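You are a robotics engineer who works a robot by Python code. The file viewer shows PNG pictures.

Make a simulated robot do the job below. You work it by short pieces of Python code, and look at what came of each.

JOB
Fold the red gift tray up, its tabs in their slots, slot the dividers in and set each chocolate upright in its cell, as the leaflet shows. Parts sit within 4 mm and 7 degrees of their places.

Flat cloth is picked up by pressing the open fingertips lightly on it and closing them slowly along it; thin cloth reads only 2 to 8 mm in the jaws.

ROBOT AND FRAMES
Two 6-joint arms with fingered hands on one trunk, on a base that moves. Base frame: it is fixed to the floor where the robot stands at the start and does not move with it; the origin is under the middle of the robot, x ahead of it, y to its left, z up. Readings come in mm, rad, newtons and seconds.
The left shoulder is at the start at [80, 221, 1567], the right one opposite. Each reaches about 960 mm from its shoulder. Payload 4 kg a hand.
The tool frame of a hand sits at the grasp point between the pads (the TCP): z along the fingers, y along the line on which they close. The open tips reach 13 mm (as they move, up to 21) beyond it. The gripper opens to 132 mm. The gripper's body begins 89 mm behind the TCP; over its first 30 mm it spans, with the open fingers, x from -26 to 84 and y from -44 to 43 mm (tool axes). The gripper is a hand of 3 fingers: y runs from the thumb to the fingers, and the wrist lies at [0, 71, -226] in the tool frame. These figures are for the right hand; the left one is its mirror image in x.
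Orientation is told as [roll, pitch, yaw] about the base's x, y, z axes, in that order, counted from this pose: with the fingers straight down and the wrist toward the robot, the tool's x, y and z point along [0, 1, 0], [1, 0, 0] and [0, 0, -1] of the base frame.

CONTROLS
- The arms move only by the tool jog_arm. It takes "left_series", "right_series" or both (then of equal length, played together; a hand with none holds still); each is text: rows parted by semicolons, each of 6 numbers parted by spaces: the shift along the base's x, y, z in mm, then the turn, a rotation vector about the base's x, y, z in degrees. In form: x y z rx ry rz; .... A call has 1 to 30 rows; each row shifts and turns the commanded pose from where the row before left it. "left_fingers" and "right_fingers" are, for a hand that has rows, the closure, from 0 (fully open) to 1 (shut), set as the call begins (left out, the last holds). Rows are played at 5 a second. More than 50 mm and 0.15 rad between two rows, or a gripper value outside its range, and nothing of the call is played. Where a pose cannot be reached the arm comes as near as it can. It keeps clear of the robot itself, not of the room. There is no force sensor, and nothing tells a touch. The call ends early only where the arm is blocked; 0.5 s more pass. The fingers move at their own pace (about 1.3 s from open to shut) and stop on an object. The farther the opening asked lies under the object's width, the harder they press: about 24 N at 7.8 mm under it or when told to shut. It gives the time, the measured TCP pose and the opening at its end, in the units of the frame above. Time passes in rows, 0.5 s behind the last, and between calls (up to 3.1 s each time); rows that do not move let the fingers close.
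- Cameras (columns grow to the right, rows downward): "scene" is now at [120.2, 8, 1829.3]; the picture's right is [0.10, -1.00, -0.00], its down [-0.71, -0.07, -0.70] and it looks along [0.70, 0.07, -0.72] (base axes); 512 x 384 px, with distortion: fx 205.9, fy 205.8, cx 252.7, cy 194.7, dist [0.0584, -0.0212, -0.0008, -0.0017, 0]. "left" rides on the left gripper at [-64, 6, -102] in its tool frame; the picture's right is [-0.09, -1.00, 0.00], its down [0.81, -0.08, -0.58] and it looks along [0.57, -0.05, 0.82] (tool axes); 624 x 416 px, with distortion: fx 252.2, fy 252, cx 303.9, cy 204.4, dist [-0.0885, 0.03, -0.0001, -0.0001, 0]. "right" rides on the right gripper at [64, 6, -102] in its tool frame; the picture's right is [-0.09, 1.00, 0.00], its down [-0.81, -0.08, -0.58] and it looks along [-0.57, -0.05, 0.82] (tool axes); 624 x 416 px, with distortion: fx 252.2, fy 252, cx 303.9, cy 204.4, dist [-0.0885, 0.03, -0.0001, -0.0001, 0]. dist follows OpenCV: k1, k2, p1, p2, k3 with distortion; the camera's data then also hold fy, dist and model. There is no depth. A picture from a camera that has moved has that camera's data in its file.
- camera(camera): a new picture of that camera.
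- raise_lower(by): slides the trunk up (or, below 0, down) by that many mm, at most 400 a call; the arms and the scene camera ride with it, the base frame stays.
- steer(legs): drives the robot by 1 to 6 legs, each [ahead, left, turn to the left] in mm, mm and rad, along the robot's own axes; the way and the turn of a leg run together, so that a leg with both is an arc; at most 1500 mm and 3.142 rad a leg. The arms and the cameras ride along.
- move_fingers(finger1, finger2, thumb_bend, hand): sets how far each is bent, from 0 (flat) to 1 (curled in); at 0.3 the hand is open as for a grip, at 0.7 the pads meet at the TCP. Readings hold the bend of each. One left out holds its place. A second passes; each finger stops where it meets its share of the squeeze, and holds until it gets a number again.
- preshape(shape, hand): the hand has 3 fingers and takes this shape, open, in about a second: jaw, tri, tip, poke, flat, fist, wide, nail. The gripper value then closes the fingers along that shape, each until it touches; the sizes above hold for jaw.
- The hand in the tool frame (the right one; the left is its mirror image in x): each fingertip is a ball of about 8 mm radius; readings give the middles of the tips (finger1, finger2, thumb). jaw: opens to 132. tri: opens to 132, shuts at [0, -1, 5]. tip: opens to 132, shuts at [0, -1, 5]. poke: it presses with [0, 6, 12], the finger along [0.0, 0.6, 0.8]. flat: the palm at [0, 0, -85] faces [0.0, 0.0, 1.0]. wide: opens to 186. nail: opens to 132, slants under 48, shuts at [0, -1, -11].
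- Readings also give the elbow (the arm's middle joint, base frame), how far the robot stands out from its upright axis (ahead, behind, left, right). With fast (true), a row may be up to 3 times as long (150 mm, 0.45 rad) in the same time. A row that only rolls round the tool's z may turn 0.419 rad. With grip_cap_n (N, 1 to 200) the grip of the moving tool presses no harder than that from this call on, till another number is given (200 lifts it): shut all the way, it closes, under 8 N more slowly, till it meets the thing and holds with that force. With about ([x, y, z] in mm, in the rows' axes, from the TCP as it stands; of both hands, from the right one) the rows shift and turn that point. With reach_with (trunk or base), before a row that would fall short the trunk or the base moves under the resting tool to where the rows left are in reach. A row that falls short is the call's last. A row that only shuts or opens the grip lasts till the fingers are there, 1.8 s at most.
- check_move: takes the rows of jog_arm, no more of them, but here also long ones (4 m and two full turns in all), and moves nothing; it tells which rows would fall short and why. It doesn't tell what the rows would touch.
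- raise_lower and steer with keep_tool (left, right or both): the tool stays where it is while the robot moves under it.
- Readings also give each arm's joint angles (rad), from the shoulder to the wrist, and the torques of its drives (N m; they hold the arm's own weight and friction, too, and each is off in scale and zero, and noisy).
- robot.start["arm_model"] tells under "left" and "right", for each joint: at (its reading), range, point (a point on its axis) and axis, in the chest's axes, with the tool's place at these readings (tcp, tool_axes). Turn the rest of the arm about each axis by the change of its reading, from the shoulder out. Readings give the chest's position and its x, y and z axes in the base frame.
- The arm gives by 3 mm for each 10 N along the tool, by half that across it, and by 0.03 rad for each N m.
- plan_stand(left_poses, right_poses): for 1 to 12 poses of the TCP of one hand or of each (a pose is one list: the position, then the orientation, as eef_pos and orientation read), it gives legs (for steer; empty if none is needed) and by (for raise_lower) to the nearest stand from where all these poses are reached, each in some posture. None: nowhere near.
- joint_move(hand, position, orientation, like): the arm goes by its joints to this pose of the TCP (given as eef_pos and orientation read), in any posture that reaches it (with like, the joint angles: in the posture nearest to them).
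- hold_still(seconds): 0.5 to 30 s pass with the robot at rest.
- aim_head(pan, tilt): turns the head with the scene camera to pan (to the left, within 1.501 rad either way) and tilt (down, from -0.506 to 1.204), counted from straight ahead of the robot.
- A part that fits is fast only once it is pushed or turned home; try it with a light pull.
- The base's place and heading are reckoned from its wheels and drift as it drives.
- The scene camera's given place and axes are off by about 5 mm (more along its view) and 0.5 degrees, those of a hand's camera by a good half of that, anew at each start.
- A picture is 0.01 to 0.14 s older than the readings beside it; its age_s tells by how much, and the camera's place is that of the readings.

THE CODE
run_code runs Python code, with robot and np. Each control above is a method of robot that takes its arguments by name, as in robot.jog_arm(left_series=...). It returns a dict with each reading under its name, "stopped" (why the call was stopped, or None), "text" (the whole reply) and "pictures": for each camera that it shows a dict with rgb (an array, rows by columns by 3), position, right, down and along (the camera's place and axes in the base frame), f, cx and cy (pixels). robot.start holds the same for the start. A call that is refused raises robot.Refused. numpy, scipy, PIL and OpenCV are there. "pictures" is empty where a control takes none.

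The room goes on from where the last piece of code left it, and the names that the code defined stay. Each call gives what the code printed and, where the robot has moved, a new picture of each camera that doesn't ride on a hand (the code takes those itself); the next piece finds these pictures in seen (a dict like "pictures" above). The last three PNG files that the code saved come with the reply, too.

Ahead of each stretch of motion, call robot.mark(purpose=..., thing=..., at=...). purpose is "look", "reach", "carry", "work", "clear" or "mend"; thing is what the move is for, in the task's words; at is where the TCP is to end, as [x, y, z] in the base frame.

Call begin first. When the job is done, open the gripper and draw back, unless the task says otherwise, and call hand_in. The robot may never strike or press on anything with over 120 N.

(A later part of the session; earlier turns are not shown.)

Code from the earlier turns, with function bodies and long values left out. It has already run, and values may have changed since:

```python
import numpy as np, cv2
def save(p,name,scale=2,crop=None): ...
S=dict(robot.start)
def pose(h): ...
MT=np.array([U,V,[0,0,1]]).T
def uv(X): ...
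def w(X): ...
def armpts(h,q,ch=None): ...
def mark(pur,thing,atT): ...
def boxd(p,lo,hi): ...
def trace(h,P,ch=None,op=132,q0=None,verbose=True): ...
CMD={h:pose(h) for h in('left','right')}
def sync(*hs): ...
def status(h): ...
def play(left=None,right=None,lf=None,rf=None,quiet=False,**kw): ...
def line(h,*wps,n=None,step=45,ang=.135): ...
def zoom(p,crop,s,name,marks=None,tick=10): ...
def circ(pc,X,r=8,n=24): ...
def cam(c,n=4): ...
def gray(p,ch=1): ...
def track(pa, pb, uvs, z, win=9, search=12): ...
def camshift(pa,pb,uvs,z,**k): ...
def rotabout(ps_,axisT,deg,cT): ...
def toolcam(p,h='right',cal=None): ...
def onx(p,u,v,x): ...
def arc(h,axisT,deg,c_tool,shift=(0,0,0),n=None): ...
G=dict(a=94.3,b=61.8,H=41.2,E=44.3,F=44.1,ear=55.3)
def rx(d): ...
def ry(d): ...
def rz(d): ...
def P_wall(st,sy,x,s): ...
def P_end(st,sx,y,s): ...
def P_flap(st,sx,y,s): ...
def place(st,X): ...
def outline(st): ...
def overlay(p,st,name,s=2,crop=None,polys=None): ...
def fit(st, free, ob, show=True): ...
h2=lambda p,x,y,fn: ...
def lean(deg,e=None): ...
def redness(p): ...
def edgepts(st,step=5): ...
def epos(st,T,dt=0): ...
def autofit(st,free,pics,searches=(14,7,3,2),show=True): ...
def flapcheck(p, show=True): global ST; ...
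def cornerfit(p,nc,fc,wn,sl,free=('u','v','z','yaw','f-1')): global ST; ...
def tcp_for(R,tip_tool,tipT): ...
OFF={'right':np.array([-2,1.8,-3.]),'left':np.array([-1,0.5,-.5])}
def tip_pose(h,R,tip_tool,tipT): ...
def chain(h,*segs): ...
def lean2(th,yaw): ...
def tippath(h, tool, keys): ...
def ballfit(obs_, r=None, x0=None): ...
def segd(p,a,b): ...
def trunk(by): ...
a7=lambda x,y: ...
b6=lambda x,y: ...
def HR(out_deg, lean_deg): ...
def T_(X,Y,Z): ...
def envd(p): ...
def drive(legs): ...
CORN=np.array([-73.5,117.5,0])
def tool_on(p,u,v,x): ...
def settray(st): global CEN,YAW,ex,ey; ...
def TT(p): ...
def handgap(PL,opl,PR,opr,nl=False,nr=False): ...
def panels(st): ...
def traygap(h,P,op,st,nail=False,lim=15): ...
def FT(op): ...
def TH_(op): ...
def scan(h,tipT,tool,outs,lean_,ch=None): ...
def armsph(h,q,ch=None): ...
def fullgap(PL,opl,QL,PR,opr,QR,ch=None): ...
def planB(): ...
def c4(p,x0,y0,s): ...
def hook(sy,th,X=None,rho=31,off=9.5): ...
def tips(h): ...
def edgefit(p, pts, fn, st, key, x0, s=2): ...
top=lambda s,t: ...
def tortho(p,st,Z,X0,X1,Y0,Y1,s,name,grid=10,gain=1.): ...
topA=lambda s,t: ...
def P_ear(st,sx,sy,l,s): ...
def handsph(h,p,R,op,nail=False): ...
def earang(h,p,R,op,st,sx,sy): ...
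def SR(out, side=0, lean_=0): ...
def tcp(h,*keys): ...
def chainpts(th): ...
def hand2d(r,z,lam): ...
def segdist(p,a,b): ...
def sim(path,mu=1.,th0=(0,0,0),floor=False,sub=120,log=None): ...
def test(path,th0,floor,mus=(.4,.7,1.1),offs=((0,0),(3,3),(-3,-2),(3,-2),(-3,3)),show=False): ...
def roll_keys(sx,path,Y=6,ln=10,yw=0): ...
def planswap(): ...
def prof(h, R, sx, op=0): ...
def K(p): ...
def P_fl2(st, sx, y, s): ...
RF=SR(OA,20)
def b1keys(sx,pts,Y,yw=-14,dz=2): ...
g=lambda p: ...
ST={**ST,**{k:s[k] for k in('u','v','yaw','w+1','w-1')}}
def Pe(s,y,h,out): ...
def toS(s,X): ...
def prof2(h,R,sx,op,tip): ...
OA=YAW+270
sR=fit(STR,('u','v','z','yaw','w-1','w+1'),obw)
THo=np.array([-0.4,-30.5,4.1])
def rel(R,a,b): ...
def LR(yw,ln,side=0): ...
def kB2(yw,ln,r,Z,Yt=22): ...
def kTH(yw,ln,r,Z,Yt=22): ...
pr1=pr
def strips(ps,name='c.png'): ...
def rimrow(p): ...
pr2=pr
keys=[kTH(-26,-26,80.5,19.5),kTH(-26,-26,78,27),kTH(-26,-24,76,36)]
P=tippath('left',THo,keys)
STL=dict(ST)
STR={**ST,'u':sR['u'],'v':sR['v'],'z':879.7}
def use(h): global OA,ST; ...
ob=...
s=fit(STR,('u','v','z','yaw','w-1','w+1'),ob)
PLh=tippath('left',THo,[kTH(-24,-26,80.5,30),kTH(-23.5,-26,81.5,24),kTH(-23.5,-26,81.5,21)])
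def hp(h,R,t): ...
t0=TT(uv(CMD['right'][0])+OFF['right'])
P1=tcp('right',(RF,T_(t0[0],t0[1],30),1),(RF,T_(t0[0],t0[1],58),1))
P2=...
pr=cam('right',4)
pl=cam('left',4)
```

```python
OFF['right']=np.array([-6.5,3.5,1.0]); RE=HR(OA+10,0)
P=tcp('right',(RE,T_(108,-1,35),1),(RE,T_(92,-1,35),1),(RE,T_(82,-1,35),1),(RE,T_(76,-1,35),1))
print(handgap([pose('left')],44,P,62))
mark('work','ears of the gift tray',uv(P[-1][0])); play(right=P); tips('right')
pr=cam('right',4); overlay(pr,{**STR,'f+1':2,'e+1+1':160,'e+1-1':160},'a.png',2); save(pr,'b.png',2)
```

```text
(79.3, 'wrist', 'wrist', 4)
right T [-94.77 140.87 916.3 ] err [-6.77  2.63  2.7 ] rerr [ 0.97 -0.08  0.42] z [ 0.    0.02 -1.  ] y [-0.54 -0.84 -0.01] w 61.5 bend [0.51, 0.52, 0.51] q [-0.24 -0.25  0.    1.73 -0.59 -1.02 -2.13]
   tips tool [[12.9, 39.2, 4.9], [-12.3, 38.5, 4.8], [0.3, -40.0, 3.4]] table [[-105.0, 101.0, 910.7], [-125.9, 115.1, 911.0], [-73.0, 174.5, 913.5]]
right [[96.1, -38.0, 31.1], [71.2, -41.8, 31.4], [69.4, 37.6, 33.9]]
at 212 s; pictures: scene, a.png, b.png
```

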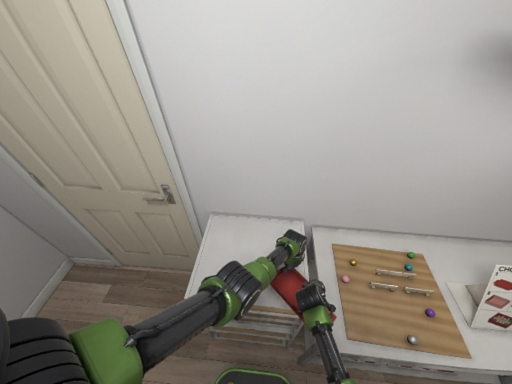

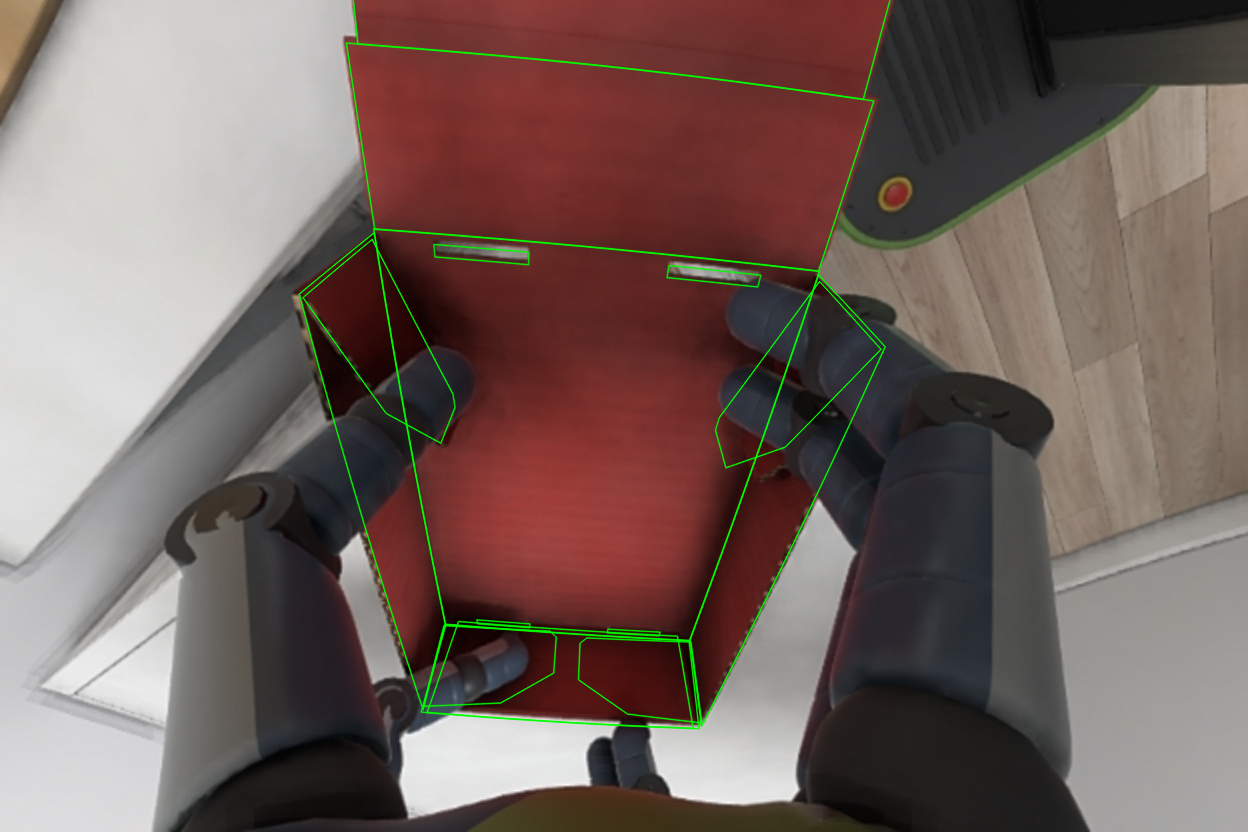

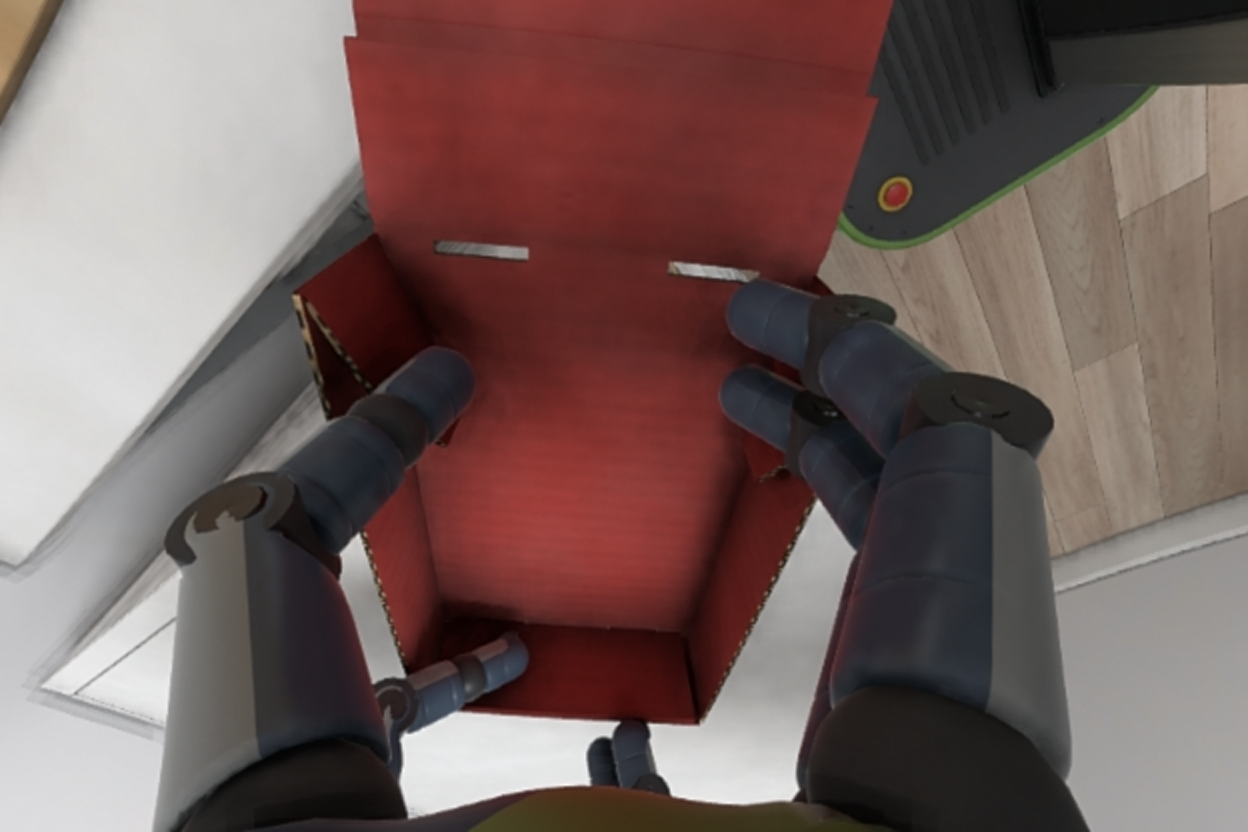

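```python
def ballpath(cfg,l0=39.8,a0=35,rr=9.):
    out=[]
    for n,f in cfg:
        g_=f*.42; d=np.radians(n+f); E_=np.array([96.2+42.1*np.cos(np.radians(n)),42.1*np.sin(np.radians(n))])
        rg=E_+4.4*np.array([np.cos(np.radians(n+g_)),np.sin(np.radians(n+g_))]); u_=np.array([np.cos(d),np.sin(d)])
        l=l0-8.5*max(0,d-np.radians(a0)); a=max(d,np.radians(a0))
        out.append((rg+l*u_+rr*np.array([np.sin(a),-np.cos(a)]),l,E_))
    return out
cfg=[(0,0),(8,8),(18,17),(30,28),(45,42),(60,55),(74,68),(84,82),(88,100),(89,120),(89,140)]
bp=ballpath(cfg)
for c,b in zip(cfg,bp): print(c,b[0].round(1),round(b[1],1),b[2].round(1))
_h=hand2d
def hand2d1(r,z,lam):
    t=np.radians(lam); up=np.array([np.sin(t),np.cos(t)]); c=np.array([r,z]); return [(c,c+up*20)],None,up
hand2d=hand2d1
pts=[(185,-12)]+[tuple(b[0]) for b in bp]
for mu in (.4,1.):
  for o in ((0,0),(2,2),(-2,-2),(2,-2),(-2,2)):
    R_=sim([(r+o[0],z+o[1],0) for r,z in pts],mu,(0,0,0),False,sub=40)
    print(mu,o,[(int(x[1][0]),int(x[1][1]+x[1][2]),x[3][0][1] if x[3] else None) for x in R_])
hand2d=_h
```

```text
(0, 0) [187.7  -7.4] 39.8 [138.3   0. ]
(8, 8) [185.6  10.3] 39.8 [137.9   5.9]
(18, 17) [178.   30.3] 39.8 [136.2  13. ]
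(30, 28) [162.9  50.1] 36.4 [132.7  21. ]
(45, 42) [138.7  65.2] 32.1 [126.   29.8]
(60, 55) [114.1  69.9] 27.9 [117.2  36.5]
(74, 68) [93.5 66.6] 23.9 [107.8  40.5]
(84, 82) [80.9 59.4] 20.4 [100.6  41.9]
(88, 100) [76.7 52. ] 17.1 [97.7 42.1]
(89, 120) [77. 46.] 14.0 [96.9 42.1]
(89, 140) [79.2 42. ] 11.0 [96.9 42.1]
0.4 (0, 0) [(-16, 34, 40), (0, 0, None), (0, 0, None), (0, 0, None), (0, 0, None), (0, 0, None), (0, 0, None), (0, 0, None), (0, 0, None), (0, 0, None), (0, 0, None)]
0.4 (2, 2) [(-11, 22, 40), (0, 0, None), (0, 0, None), (0, 0, None), (0, 0, None), (0, 0, None), (0, 0, None), (0, 0, None), (0, 0, None), (0, 0, None), (0, 0, None)]
0.4 (-2, -2) [(-20, 42, 40), (-17, 37, 40), (0, 1, None), (0, 1, None), (0, 1, None), (0, 1, None), (0, 1, None), (0, 1, None), (0, 1, None), (0, 1, None), (0, 1, None)]
0.4 (2, -2) [(-11, 22, 40), (0, 0, None), (0, 0, None), (0, 0, None), (0, 0, None), (0, 0, None), (0, 0, None), (0, 0, None), (0, 0, None), (0, 0, None), (0, 0, None)]
0.4 (-2, 2) [(-20, 42, 40), (0, 1, None), (0, 1, None), (0, 1, None), (0, 1, None), (0, 1, None), (0, 1, None), (0, 1, None), (0, 1, None), (0, 1, None), (0, 1, None)]
1.0 (0, 0) [(-16, 34, 40), (0, 0, None), (0, 0, None), (0, 0, None), (0, 0, None), (0, 0, None), (0, 0, None), (0, 0, None), (0, 0, None), (0, 0, None), (0, 0, None)]
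1.0 (2, 2) [(-11, 22, 40), (0, 0, None), (0, 0, None), (0, 0, None), (0, 0, None), (0, 0, None), (0, 0, None), (0, 0, None), (0, 0, None), (0, 0, None), (0, 0, None)]
1.0 (-2, -2) [(-20, 42, 40), (-19, 44, 40), (0, 1, None), (0, 1, None), (0, 1, None), (0, 1, None), (0, 1, None), (0, 1, None), (0, 1, None), (0, 1, None), (0, 1, None)]
1.0 (2, -2) [(-11, 22, 40), (-3, 6, None), (0, 0, None), (0, 0, None), (0, 0, None), (0, 0, None), (0, 0, None), (0, 0, None), (0, 0, None), (0, 0, None), (0, 0, None)]
1.0 (-2, 2) [(-20, 42, 40), (0, 1, None), (0, 1, None), (0, 1, None), (0, 1, None), (0, 1, None), (0, 1, None), (0, 1, None), (0, 1, None), (0, 1, None), (0, 1, None)]
at 212 s; pictures: none, as the robot has not moved
```

```python
def run1(pts,mus=(.5,1.),offs=((0,0),(2,2),(-2,-2),(2,-2),(-2,2)),th0=(0,0,0)):
    global hand2d
    hand2d=hand2d1
    try:
        for mu in mus:
            for o in offs:
                R_=sim([(r+o[0],z+o[1],l) for r,z,l in pts],mu,th0,False,sub=40)
                print(mu,o,' '.join('%d/%d/%s'%(x[1][0],x[1][1]+x[1][2],x[3][0][1] if x[3] else '-') for x in R_))
    finally: hand2d=_h
pts=[(195,-10,28),(186,-7,28),(184,2,28),(179,16,28),(171,32,26),(158,49,22),(137,63,16),(114,68,8),(93,66,0),(79,60,-4),(73,51,-8),(72,41,-12),(75,34,-16)]
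run1(pts)
```

```text
0.5 (0, 0) -12/27/40 -12/38/40 -10/52/40 -1/60/40 14/62/39 29/71/38 41/84/38 51/96/40 53/106/40 20/40/- 20/40/- 20/40/-
0.5 (2, 2) -10/21/40 -12/37/40 -9/30/- 0/1/- 0/1/- 0/1/- 0/1/- 0/1/- 0/1/- 0/1/- 0/1/- 0/1/-
0.5 (-2, -2) -14/31/40 -13/41/40 -9/52/40 2/56/40 16/61/35 30/72/34 42/87/36 52/100/39 55/109/40 21/42/- 21/42/- 21/42/-
0.5 (2, -2) 0/0/- -9/28/40 -9/46/40 -2/56/40 13/60/39 26/72/37 38/87/37 48/100/39 54/110/40 52/120/40 20/53/- 20/53/-
0.5 (-2, 2) -17/39/40 -15/47/40 -11/58/40 -5/68/40 0/16/- 0/16/- 0/16/- 0/16/- 0/16/- 0/16/- 0/16/- 0/16/-
1.0 (0, 0) -12/27/40 -10/34/40 -3/42/40 8/46/40 22/49/35 38/56/32 53/68/30 68/77/27 80/84/25 85/100/22 89/122/19 89/143/17
1.0 (2, 2) -10/21/40 -8/30/40 -5/43/40 5/49/40 19/52/39 34/59/37 48/71/34 62/79/32 73/88/30 77/103/27 79/122/25 83/142/22
1.0 (-2, -2) -14/31/40 -11/38/40 -4/45/40 8/47/40 22/50/32 40/57/29 56/67/26 73/76/24 85/83/22 91/100/19 93/122/18 91/143/18
1.0 (2, -2) 0/0/- -5/22/40 -1/35/40 8/42/40 21/46/40 36/57/32 50/70/29 65/81/26 77/91/24 83/107/21 88/130/18 87/149/17
1.0 (-2, 2) -18/39/40 -14/45/40 -6/51/40 7/51/40 22/52/35 40/56/33 56/64/31 71/72/28 82/79/26 87/94/24 89/115/21 89/135/19
at 212 s; pictures: none, as the robot has not moved
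```

```python
pts=[(192,-16,45),(183,-10,45),(181,2,45),(178,16,43),(171,32,38),(159,48,31),(139,61,23),(117,66,15),(96,64,7),(81,58,0),(74,50,-6),(72,41,-12),(75,34,-16)]
run1(pts,mus=(.35,.5,1.))
use('right')
q0=np.array(S['right_joint angles'])
THr=np.array([0.3,-30.5,4.0]); F2r=np.array([-12.3,30,5.0]); F1r=np.array([12.3,30,5.0])
def RR(yw,ln,sd=0): return SR(OA+yw,sd,ln)
for yw,ln,sd,t in [(10,0,45,(183,12,-10)),(12,0,40,(183,12,-10)),(20,8,25,(139,12,61)),(40,18,0,(81,15,58)),(45,2,0,(73,20,42)),(23,-26,0,(85,22,24))]:
    R=RR(yw,ln,sd); P=[(w(T_(*t)-OFF['right'])-R@THr,R)]
    Q=trace('right',P,op=44,q0=q0); print('  ',yw,ln,sd,Q[0].round(2),'F2',(t+rel(R,THr,F2r)).round(1),'F1',(t+rel(R,THr,F1r)).round(1),'kn',rel(R,THr,THr+[0,-12,-17.5]).round(1),fullgap([pose('left')],44,[np.array(S['left_joint angles'])],P,44,Q))
```

```text
0.35 (0, 0) -6/14/40 0/18/40 9/21/40 19/23/40 30/31/32 42/46/29 52/65/27 60/87/29 65/103/34 68/114/35 76/126/31 84/142/23
0.35 (2, 2) -6/14/40 0/18/40 9/21/40 19/23/40 28/33/35 40/46/32 50/64/31 58/85/31 63/100/35 66/112/35 73/124/32 84/142/20
0.35 (-2, -2) -6/14/40 0/18/40 9/21/40 20/23/40 31/30/29 44/45/26 55/66/24 62/90/28 66/105/34 69/117/36 78/128/32 84/142/26
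0.35 (2, -2) 0/0/- -1/16/40 6/21/40 17/25/40 26/34/33 38/50/29 47/72/28 54/94/31 59/109/36 63/120/37 79/131/26 85/151/21
0.35 (-2, 2) -11/28/40 -2/26/40 10/23/40 22/23/40 34/28/32 47/40/29 58/57/27 66/79/28 71/95/32 74/107/33 75/120/32 81/135/26
0.5 (0, 0) -7/16/40 3/14/40 12/14/40 22/19/40 32/28/32 44/42/28 55/59/26 66/79/25 73/95/27 78/108/27 81/123/26 84/142/23
0.5 (2, 2) -7/16/40 3/14/40 12/14/40 22/19/40 30/29/35 42/44/32 52/60/29 63/78/28 71/92/28 76/105/27 78/122/26 84/142/20
0.5 (-2, -2) -7/16/40 3/14/40 12/14/40 22/19/40 32/28/29 46/42/25 58/61/22 69/81/23 75/98/26 80/110/27 82/125/27 84/141/25
0.5 (2, -2) 0/0/- 2/10/40 10/14/40 19/21/40 27/32/33 39/48/29 50/67/26 60/88/26 67/103/29 72/115/29 79/131/26 85/150/20
0.5 (-2, 2) -12/29/40 0/22/40 14/15/40 24/18/40 35/24/31 48/36/28 61/52/26 72/70/24 80/85/25 85/98/24 88/116/22 85/134/22
1.0 (0, 0) -8/18/40 -1/20/40 12/14/40 22/19/40 32/26/40 43/43/29 56/59/26 70/74/23 82/84/20 89/100/18 93/121/15 91/143/15
1.0 (2, 2) -8/18/40 -1/20/40 12/13/40 22/19/40 32/25/40 42/42/32 53/60/29 66/74/26 77/86/24 83/100/21 87/120/19 86/141/17
1.0 (-2, -2) -8/18/40 -1/20/40 12/14/40 22/19/40 32/27/29 45/45/26 58/60/22 74/74/19 87/85/18 94/101/16 94/122/17 91/143/18
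1.0 (2, -2) 0/0/- -1/16/40 10/14/40 18/23/40 27/34/33 37/51/30 49/69/27 64/83/24 76/96/22 84/110/20 89/130/17 88/150/16
1.0 (-2, 2) -14/33/40 -4/30/40 11/20/40 24/19/40 36/23/40 48/38/28 61/52/26 75/66/23 87/75/20 92/91/18 94/113/17 91/135/17
right ikerr 0.0  q6 0.88 0.88 q7 -1.0 -1.0 {'leaflet': (521, 'cam', 0), 'table': (31, 'finger', 0), 'cab': (70, 'finger', 0), 'wall': (506, 'finger', 0), 'div': (254, 'finger', 0)}
   10 0 45 [ 1.01 -0.44  0.    1.47 -1.78  0.88 -1.  ] F2 [180.9 -49.8  -9.4] F1 [198.1 -45.5 -26.5] kn [10.9 11.8 13.8] (207.6, 'upper', 'upper', 0)
right ikerr 0.0  q6 0.8 0.8 q7 -0.99 -0.99 {'leaflet': (522, 'cam', 0), 'table': (30, 'finger', 0), 'cab': (70, 'finger', 0), 'wall': (506, 'finger', 0), 'div': (254, 'finger', 0)}
   12 0 40 [ 0.93 -0.47  0.    1.52 -1.83  0.8  -0.99] F2 [182.6 -49.8 -10.9] F1 [201.  -44.7 -26.4] kn [ 9.3 11.7 15. ] (212.8, 'upper', 'upper', 0)
right ikerr 11.5  q6 -0.23 -0.23 q7 -3.0 -3.0 {'leaflet': (578, 'cam', 0), 'table': (102, 'finger', 0), 'cab': (60, 'finger', 0), 'wall': (474, 'finger', 0), 'div': (293, 'finger', 0)}
   20 8 25 [ 0.24 -0.62  0.    1.88  0.28 -0.23 -3.  ] F2 [142.8 -48.5  48.8] F1 [163.8 -40.1  39.1] kn [ 5.1  8.9 18.6] (187.4, 'body', 'thumb tip', 0)
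right ikerr 0.0  q6 -0.36 -0.36 q7 -2.7 -2.7 {'leaflet': (599, 'cam', 0), 'table': (104, 'finger', 0), 'cab': (38, 'finger', 0), 'wall': (434, 'finger', 0), 'div': (306, 'finger', 0)}
   40 18 0 [-0.09 -0.5   0.    1.85 -0.38 -0.36 -2.7 ] F2 [108.1 -36.9  38.4] F1 [127.  -21.1  38.4] kn [-3.9  4.6 20.4] (117.9, 'body', 'thumb prox', 0)
right ikerr 13.9  q6 -0.74 -0.74 q7 -3.0 -3.0 {'leaflet': (599, 'cam', 0), 'table': (108, 'finger', 0), 'cab': (33, 'finger', 0), 'wall': (413, 'finger', 0), 'div': (297, 'cam', 0)}
   45 2 0 [-0.09 -0.35  0.    1.82 -0.12 -0.74 -3.  ] F2 [106.8 -31.6  38.9] F1 [124.2 -14.2  38.9] kn [-8.   8.  17.9] (92.3, 'wrist', 'body', 0)
right ikerr 0.0  q6 -1.29 -1.29 q7 -2.78 -2.78 {'leaflet': (573, 'cam', 0), 'table': (93, 'finger', 0), 'cab': (16, 'finger', 0), 'wall': (368, 'hand', 0), 'div': (264, 'cam', 0)}
   23 -26 0 [ 0.01 -0.06  0.    1.58 -0.09 -1.29 -2.78] F2 [ 94.8 -33.4  49.6] F1 [117.5 -23.8  49.6] kn [-7.2 17.  10.5] (56.3, 'fore', 'wrist', 0)
at 212 s; pictures: none, as the robot has not moved
```

```python
def fp(n,f,l,off):
    d=np.radians(n+f); E_=np.array([96.2+42.1*np.cos(np.radians(n)),42.1*np.sin(np.radians(n))]); g_=np.radians(n+f*.42)
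    return E_+4.4*np.array([np.cos(g_),np.sin(g_)])+l*np.array([np.cos(d),np.sin(d)])+off*np.array([np.sin(d),-np.cos(d)])
#      n   f   l_contact  l_centre off_real  Y  yaw lean
plan=[(0,0,30,30,16,52,6,-28),(9,7,30,27.5,15.5,52,6,-28),(19,14,30,25,14.5,52,6,-28),(34,25,30,22.5,12.5,51,6,-28),(50,33,29,22,10,47,6,-28),(64,41,26,23,9.5,36,7,-27),(78,52,23,22,11,24,10,-26),(87,66,21,20.5,12,24,13,-24),(90,88,19,19,11.3,24,16,-23),(90,111,17,18,12,24,18,-23),(90,135,15,17,11.4,24,19,-23)]
virt=[(*fp(0,0,30,12),90)]+[(*fp(n,f,l,9),max(0,95-(n+f))) for n,f,l,lc,o,Y,yw,ln in plan]
def run2(pts,mus,offs=((0,0),(2,2),(-2,-2),(2,-2),(-2,2))):
    global hand2d
    hand2d=lambda r,z,lam:([(np.array([r,z]),np.array([r,z+.01]))],None,None)
    try:
        for mu in mus:
            for o in offs:
                R_=sim([(r+o[0],z+o[1],0) for r,z,l in pts],mu,(0,0,0),False,sub=40)
                print(mu,o,' '.join('%d/%d/%s'%(x[1][0],x[1][1]+x[1][2],x[3][0][1] if x[3] else '-') for x in R_))
    finally: hand2d=_h
run2(virt,(.1,.35,1.),offs=((0,0),(2,2),(-2,-2)))
THr=np.array([0.3,-40,3.4]); F2r=np.array([-12.3,38.8,4.8]); F1r=np.array([12.6,39.2,4.9])
for n,f,l,lc,o,Y,yw,ln in plan:
    c=fp(n,f,lc,o); t=np.array([c[0],Y,c[1]]); R=RR(yw,ln); f2=t+rel(R,THr,F2r); f1=t+rel(R,THr,F1r); tip=fp(n,f,42,0)
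    print(n+f,t.round(1),'F2',f2.round(1),'F1',f1.round(1),'tip',tip.round(1),'gap',[round(min(np.hypot(*(fp(n,f,s,0)-q[[0,2]])) for s in np.linspace(0,42,22))-11.4,1) for q in(f2,f1)])
```

```text
0.1 (0, 0) 0/0/- 9/7/30 18/15/30 29/36/31 35/60/35 38/82/40 9/29/- 9/29/- 9/29/- 9/29/- 9/29/-
0.1 (2, 2) 1/0/32 9/8/32 18/17/33 28/36/34 35/58/38 36/80/40 9/24/- 9/24/- 9/24/- 9/24/- 9/24/-
0.1 (-2, -2) 0/0/- 8/6/28 18/15/27 29/36/28 36/63/32 39/85/39 10/32/- 10/32/- 10/32/- 10/32/- 10/32/-
0.35 (0, 0) 0/0/- 9/6/30 20/11/30 39/13/30 56/18/28 68/31/25 79/48/23 86/65/21 90/84/19 91/106/16 89/130/15
0.35 (2, 2) 1/0/32 10/6/32 20/11/33 38/14/33 54/20/31 65/32/28 76/49/25 83/64/24 86/84/21 87/104/18 85/126/16
0.35 (-2, -2) 0/0/- 8/5/28 20/11/28 39/13/27 57/18/26 70/29/22 83/47/20 90/65/19 92/88/18 91/110/17 89/131/17
1.0 (0, 0) 0/0/- 10/5/30 21/9/30 41/9/30 58/14/28 70/27/25 84/37/21 93/50/18 95/77/16 94/104/13 93/130/11
1.0 (2, 2) 1/0/32 10/5/32 21/9/33 40/9/33 56/15/31 67/29/28 79/41/24 88/54/21 92/76/17 92/101/13 92/129/9
1.0 (-2, -2) 0/0/- 9/5/28 20/9/28 41/9/27 59/12/26 73/24/22 89/31/19 95/54/17 95/82/16 94/108/15 92/131/14
0 [172.7  52.  -16. ] F2 [167.5 -19.2  19.8] F1 [192.3 -17.   19.9] tip [184.7   0. ] gap [np.float64(8.4), np.float64(9.9)]
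16 [172.8  52.    0.2] F2 [167.6 -19.2  35.9] F1 [192.4 -17.   36. ] tip [182.5  19.1] gap [np.float64(8.9), np.float64(8.3)]
33 [168.9  52.   17. ] F2 [163.7 -19.2  52.8] F1 [188.5 -17.   52.9] tip [175.2  38.4] gap [np.float64(6.9), np.float64(8.2)]
59 [156.5  51.   39.5] F2 [151.4 -20.2  75.2] F1 [176.2 -18.   75.3] tip [155.9  62.6] gap [np.float64(2.0), np.float64(12.5)]
83 [137.8  47.   56.8] F2 [132.6 -24.2  92.6] F1 [157.4 -22.   92.7] tip [130.3  77.9] gap [np.float64(3.5), np.float64(19.5)]
105 [118.6  36.   66.9] F2 [114.7 -35.9 101.4] F1 [139.4 -33.2 101.5] tip [104.5  82.8] gap [np.float64(9.9), np.float64(28.3)]
130 [98.5 24.  69.4] F2 [ 98.5 -48.5 102.7] F1 [123.1 -44.6 102.8] tip [77.2 77.7] gap [np.float64(21.5), np.float64(39.9)]
153 [83.7 24.  66. ] F2 [ 87.8 -49.5  96.8] F1 [112.1 -44.3  96.9] tip [59.1 65.1] gap [np.float64(29.9), np.float64(41.0)]
178 [75.  24.  57.6] F2 [ 83.  -49.7  87.1] F1 [107.  -43.3  87.1] tip [51.6 47.1] gap [np.float64(29.7), np.float64(32.3)]
201 [71.9 24.  49.9] F2 [ 82.5 -49.4  79.4] F1 [106.3 -42.1  79.4] tip [53.8 30.1] gap [np.float64(24.4), np.float64(25.4)]
225 [72.4 24.  40.6] F2 [ 84.3 -49.2  70.1] F1 [108.  -41.5  70.1] tip [62.8 14.8] gap [np.float64(15.4), np.float64(18.5)]
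at 212 s; pictures: none, as the robot has not moved
```

```python
kA=[(RR(10,0),T_(92,40,33),1),(RR(10,-3),T_(116,42,33),1),(RR(9,-10),T_(144,55,27),1),(RR(8,-17),T_(165,68,14),1),(RR(7,-23),T_(172,71,-3),1),(RR(6,-28),T_(172.7,69,-17),1)]
PA=tippath('right',THr,kA)
yws=[6,8,10,12,12,12,12,14,16,18,19]
kB=[(RR(6,-28),T_(172.7,59,-19),1)]+[(RR(yw,ln),T_(fp(n,f,lc,o)[0],Y,fp(n,f,lc,o)[1]),1) for (n,f,l,lc,o,Y,_,ln),yw in zip(plan,yws)]
c0=dict(CMD); CMD['right']=PA[-1]; PB=tippath('right',THr,kB); CMD.update(c0)
Q=trace('right',PA+PB[1:],op=62); print(fullgap([pose('left')],44,[np.array(S['left_joint angles'])],PA+PB[1:],62,Q))
stf={**STR,'n+1':0,'f+1':2,'e+1+1':86,'e+1-1':88}
print([traygap('right',[p],62,stf,lim=8) for p in PA[2:]])
mark('reach','end flap of the gift tray',uv(PA[-1][0])); play(right=PA); tips('right')
pr=cam('right',4); overlay(pr,stf,'a.png',2)
```

```text
right ikerr 0.0 maxdq 0.22 q6 -1.46 -0.99 q7 -2.82 -2.15 {'leaflet': (490, 'cam', 6), 'table': (26, 'finger', 7), 'cab': (23, 'finger', 0), 'wall': (372, 'hand', 17), 'div': (185, 'finger', 6)}
(53.3, 'fore', 'wrist', 17)
[{}, {}, {}, {'f+1': (6.1, 'thumb tip', 0)}, {}]
right T [  3.65  99.33 886.8 ] err [-6.28  2.6   3.42] rerr [ 1.13 -0.09 -0.2 ] z [-0.28 -0.36 -0.89] y [-0.53 -0.71  0.45] w 61.9 bend [0.51, 0.51, 0.51] q [ 0.29 -0.09  0.    1.52 -0.07 -1.21 -2.76]
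   tips tool [[12.9, 39.2, 4.9], [-12.3, 38.5, 5.0], [0.3, -40.0, 3.4]] table [[-8.4, 61.9, 900.1], [-28.1, 77.6, 900.0], [24.3, 126.4, 865.6]]
right [[193.4, -0.7, 20.5], [168.3, -2.7, 20.4], [173.3, 68.8, -14.0]]
at 214 s; pictures: scene, a.png
```

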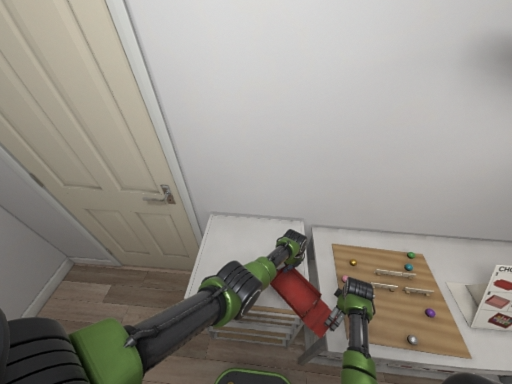

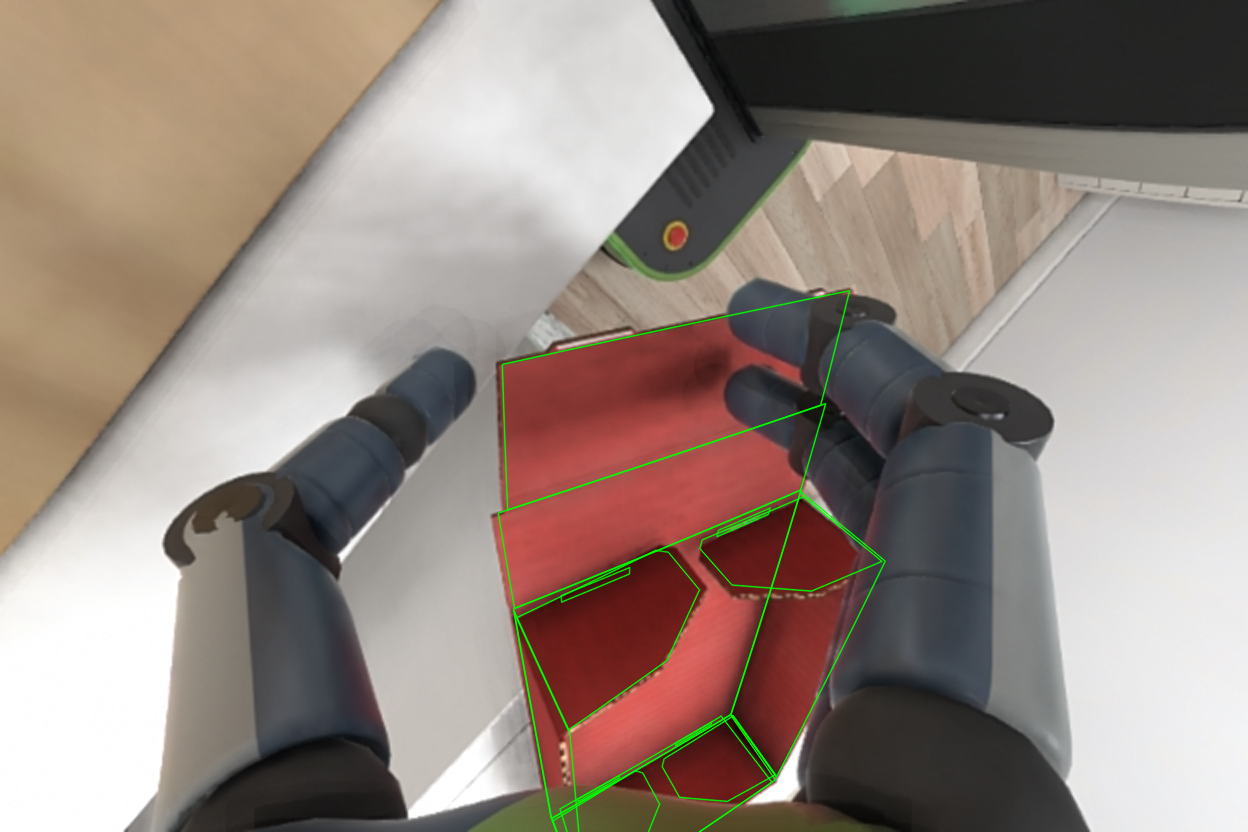

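```python
OFF['right']=np.array([-6.3,2.6,2.2])
kB=[(RR(6,-28),T_(172.7,60,-19),1)]+[(RR(yw,ln),T_(fp(n,f,lc,o)[0],Y+1.5*(Y>40),fp(n,f,lc,o)[1]),1) for (n,f,l,lc,o,Y,_,ln),yw in zip(plan,yws)]
PB=tippath('right',THr,kB[:10])
mark('work','end wall and flap of the gift tray',uv(PB[-1][0])); play(right=PB); tips('right')
pr=cam('right',4); pl=cam('left',4); stf={**STR,'n+1':90,'f+1':88,'e+1+1':90,'e+1-1':90}; overlay(pr,stf,'a.png',2); save(pl,'b.png',2)
```

```text
right T [-94.83 127.13 957.9 ] err [-6.54  0.49  4.17] rerr [ 1.    0.27 -0.09] z [-0.18 -0.33 -0.93] y [-0.42 -0.83  0.38] w 62.9 bend [0.51, 0.49, 0.51] q [-0.05 -0.12  0.    1.76 -0.15 -1.37 -2.6 ]
   tips tool [[12.9, 39.2, 4.9], [-12.7, 42.1, 5.1], [0.3, -40.0, 3.4]] table [[-100.6, 87.2, 968.0], [-124.6, 96.4, 969.3], [-78.5, 158.9, 939.6]]
right [[108.7, -45.0, 88.4], [84.9, -54.7, 89.7], [76.0, 22.5, 60.0]]
at 217 s; pictures: scene, a.png, b.png
```

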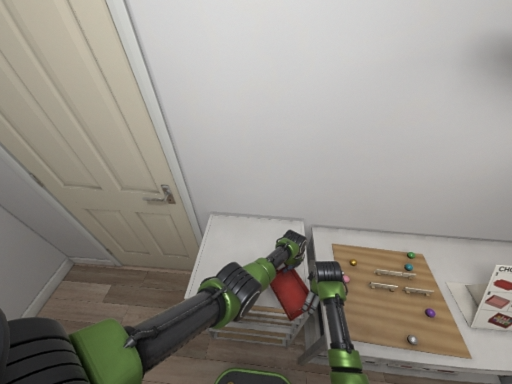

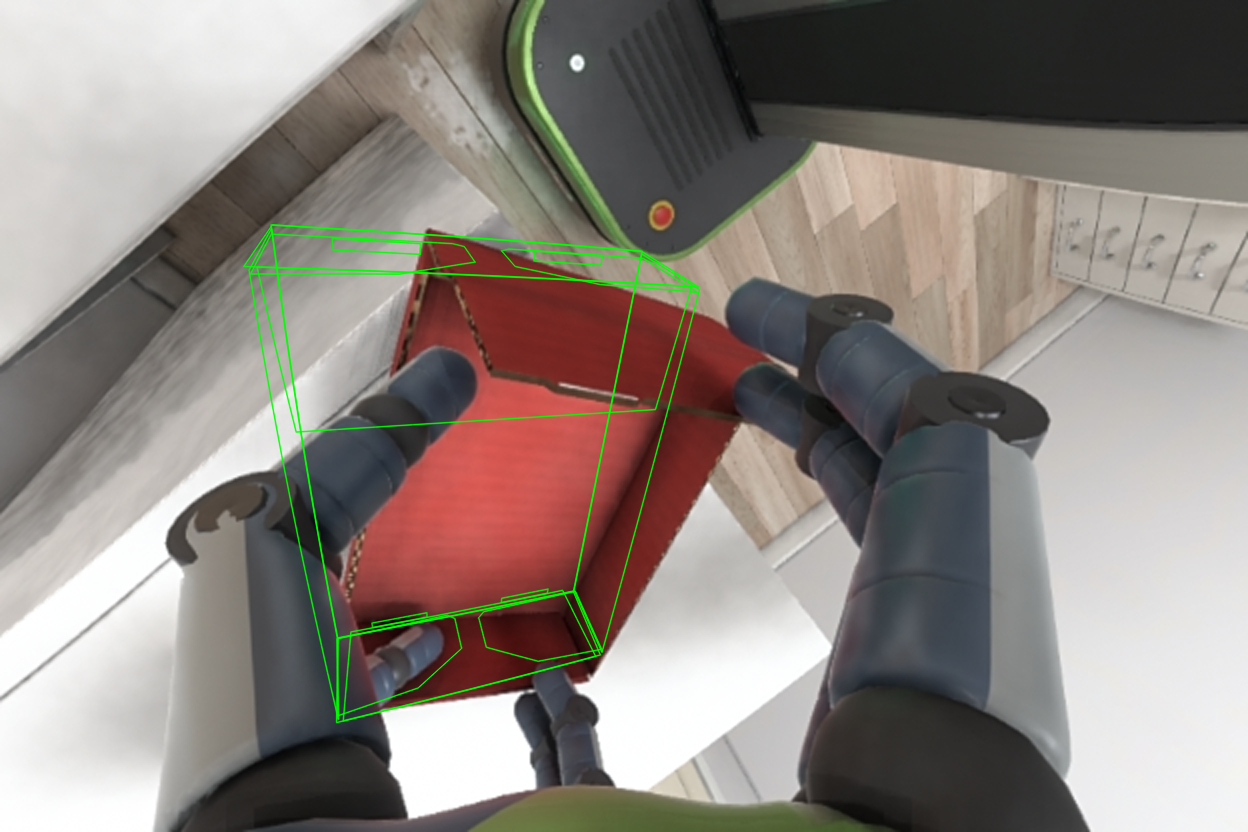

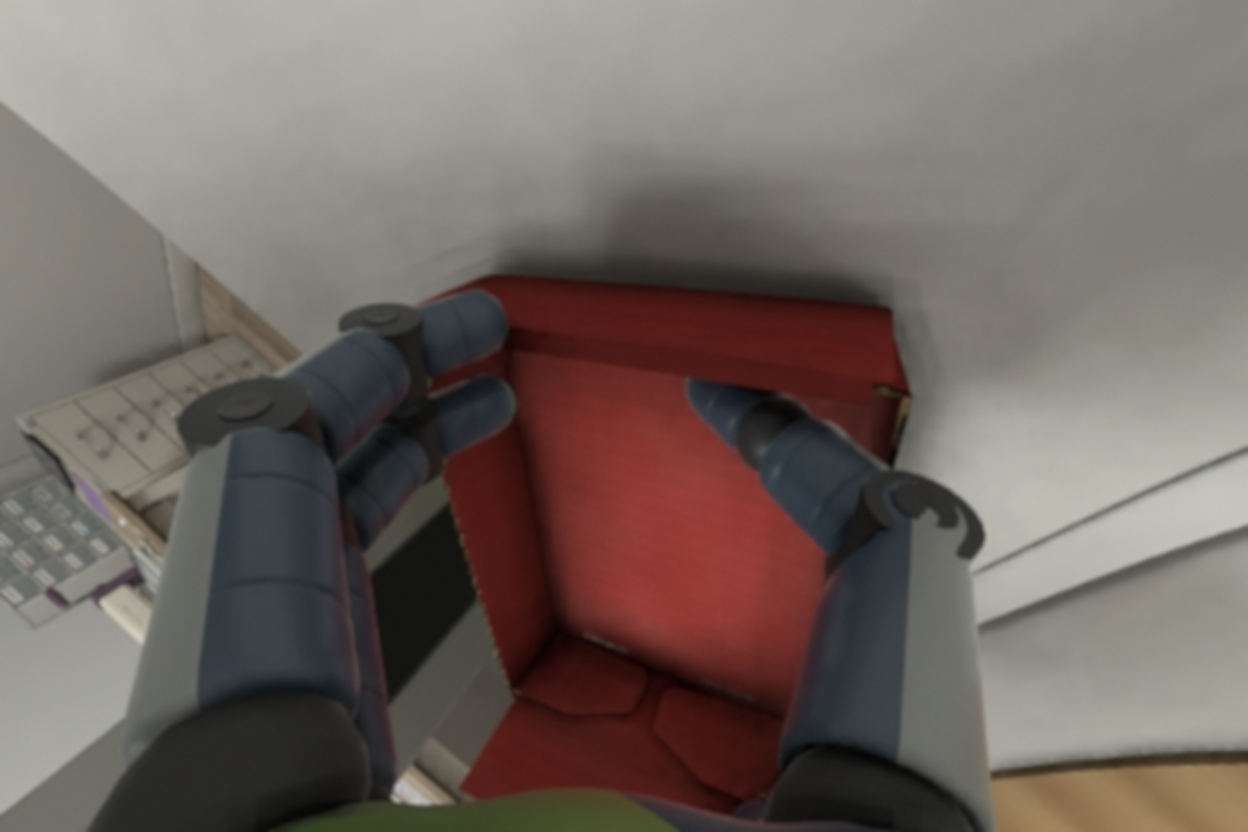

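```python
zoom(pr,(185,100,400,240),6,'a.png'); zoom(pl,(220,295,410,410),6,'b.png'); zoom(pr,(165,280,320,375),8,'c.png')
tips('left'); status('left')
```

```text
left [[-111.8, -20.1, 51.6], [-89.8, -27.2, 49.9], [-78.5, 27.0, 24.4]]
left T [-212.53  257.2   921.4 ] err [-2.29  5.81 -5.16] rerr [ 0.05  0.28 -0.09] z [-0.41 -0.17 -0.9 ] y [-0.82 -0.36  0.44] w 44.5 bend [0.56, 0.57, 0.57] q [-0.62  0.68  0.    0.52  0.15 -1.    2.52]
   tips tool [[-11.6, 31.4, 4.6], [11.4, 28.6, 5.0], [0.1, -31.2, 4.0]] table [[-244.8, 255.8, 931.2], [-233.6, 235.7, 929.5], [-188.4, 267.6, 904.0]]
at 217 s; pictures: a.png, b.png, c.png
```

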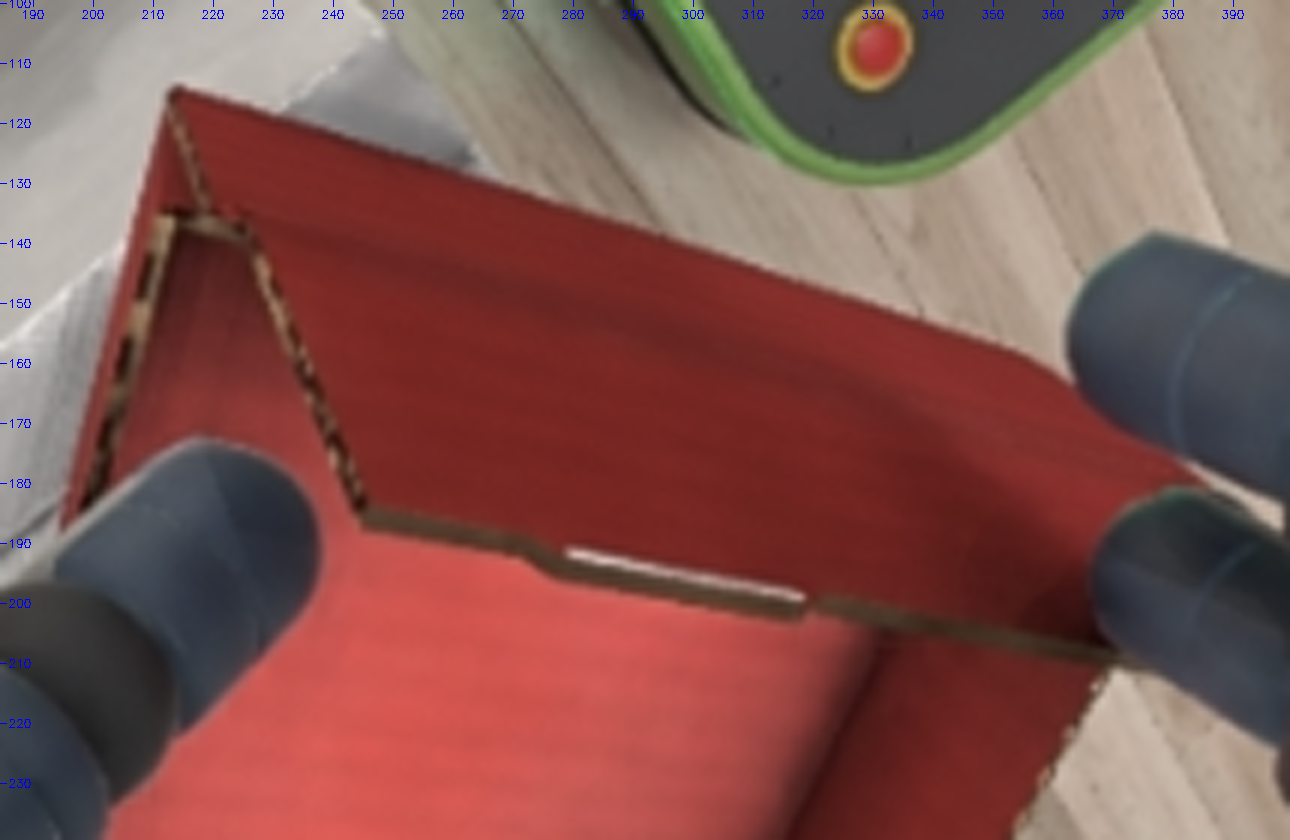

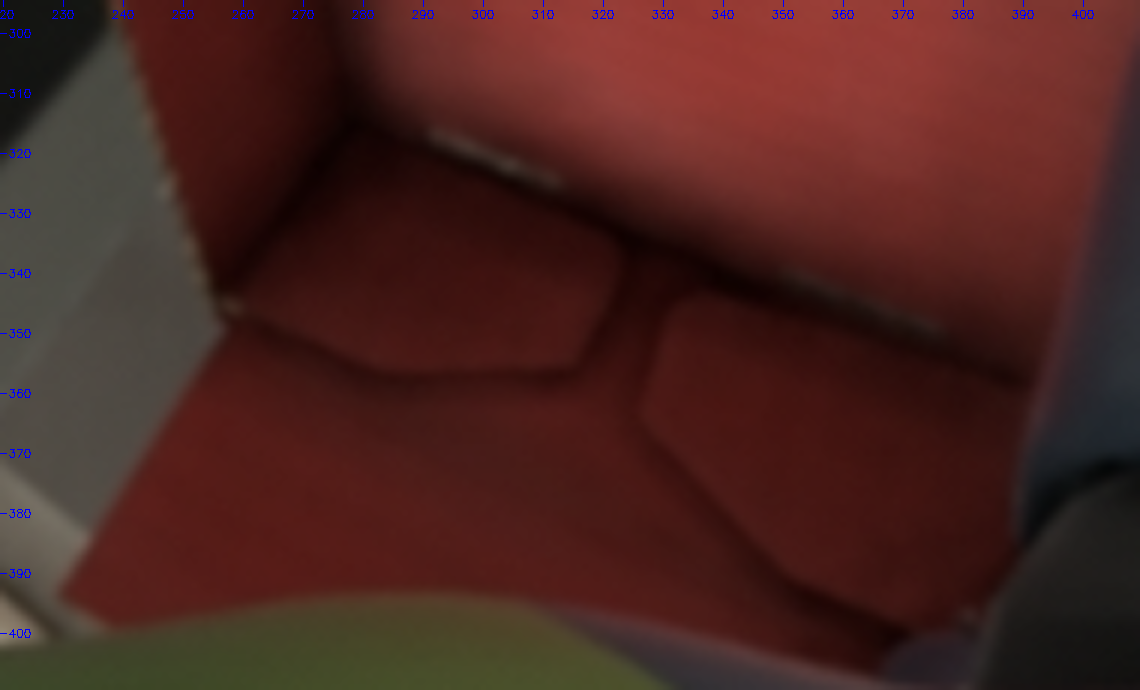

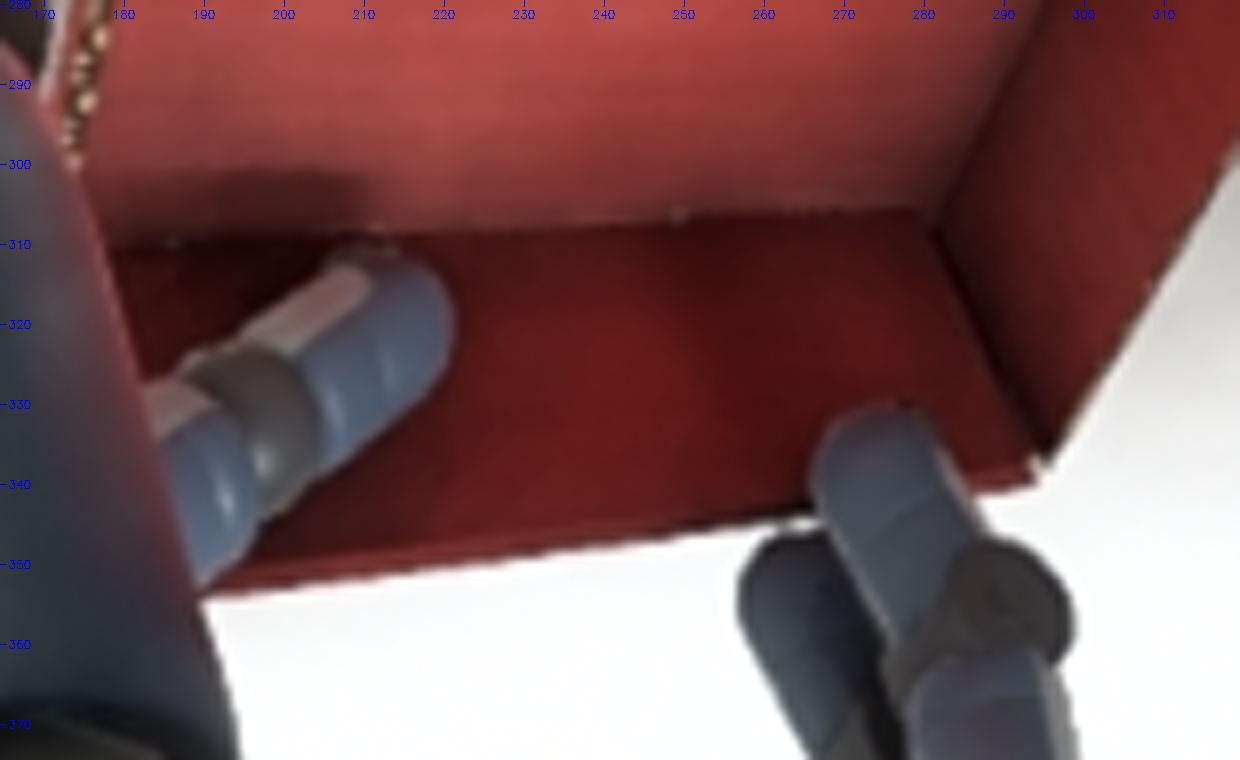

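```python
za=c4(pr,185,100,6); zc=c4(pr,165,280,8); zb=c4(pl,220,295,6)
obR=[za(173,92,lambda s:np.array([96.7,61.2,-.5])),za(167,222,lambda s:P_wall(s,1,94,41.5)),za(366,516,lambda s:P_fl2(s,1,55.2,39.8)),za(248,240,lambda s:P_fl2(s,1,58.3,0)),
     za(1025,355,lambda s:np.array([96.7,-61.2,-.5])),zc(1036,482,lambda s:P_end(s,-1,-60.9,G['E'])+[-1,0,0]),zc(1046,462,lambda s:P_wall(s,-1,-95.2,41.5)),zc(920,210,lambda s:np.array([-90.8,-55.2,1.5])),
     za(567,551,lambda s:P_fl2(s,1,42,41.5)),za(803,598,lambda s:P_fl2(s,1,23,41.5))]
s=fit({**STR,'yaw':-58,'n+1':90,'f+1':20,'e+1+1':90,'e+1-1':90},('u','v','yaw','n+1','f+1'),obR)
s=fit(s,('u','v','z','yaw','n+1','f+1','roll','pitch'),obR); sRz=s
s=fit({**STR,'yaw':-58,'n+1':90,'f+1':20,'e+1+1':90,'e+1-1':90},('u','v','yaw','n+1','f+1'),obR,show=False); STR.update(s)
obL=[h2(pl,493,275,lambda s:np.array([-97.2,-61.2,-.5])),h2(pl,890,309,lambda s:np.array([-97.2,61.2,-.5])),h2(pl,905,398,lambda s:P_wall(s,1,-94,41.5)),zb(222,305,lambda s:P_wall(s,-1,94,41.5)),zb(350,128,lambda s:np.array([93,-60.2,1])),zb(58,595,lambda s:P_fl2(s,1,-55.2,39.8))]
s=fit({**STL,'yaw':-58,'n+1':90,'f+1':20,'e+1+1':90,'e+1-1':90},('u','v','yaw','f+1'),obL); STL.update(s)
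s=fit(s,('u','v','z','yaw','f+1'),obL)
use('left'); tips('left'); use('right'); tips('right')
overlay(pr,STR,'a.png',2); overlay(pl,STL,'b.png',2)
print(TT([CORN[0],CORN[1],879]))
```

```text
{'u': -171.2, 'v': 186.3, 'yaw': -55.7, 'n+1': 90.5, 'f+1': 5.2} res [1.5 8.1 2.  0.4 1.3 0.2 0.6 0.4 2.2 3.1]
{'u': -169.2, 'v': 186.0, 'z': 882.1, 'yaw': -55.6, 'n+1': 89.7, 'f+1': 4.8, 'roll': 0.2, 'pitch': -0.7} res [3.5 6.7 1.5 1.4 1.7 0.3 1.  0.5 1.2 0.3]
{'u': -165.2, 'v': 188.3, 'yaw': -56.8, 'f+1': 12.2} res [1.7 4.3 3.9 2.9 1.1 0.3]
{'u': -165.2, 'v': 188.2, 'z': 881.8, 'yaw': -56.8, 'f+1': 11.8} res [1.9 4.2 3.9 2.7 1.3 0.5]
left [[-100.1, -29.7, 49.2], [-77.1, -31.3, 47.5], [-79.1, 23.9, 22.0]]
right [[121.6, 2.6, 88.4], [100.5, -12.1, 89.7], [74.8, 61.2, 60.0]]
[111.83  42.01  -0.6 ]
at 217 s; pictures: a.png, b.png
```

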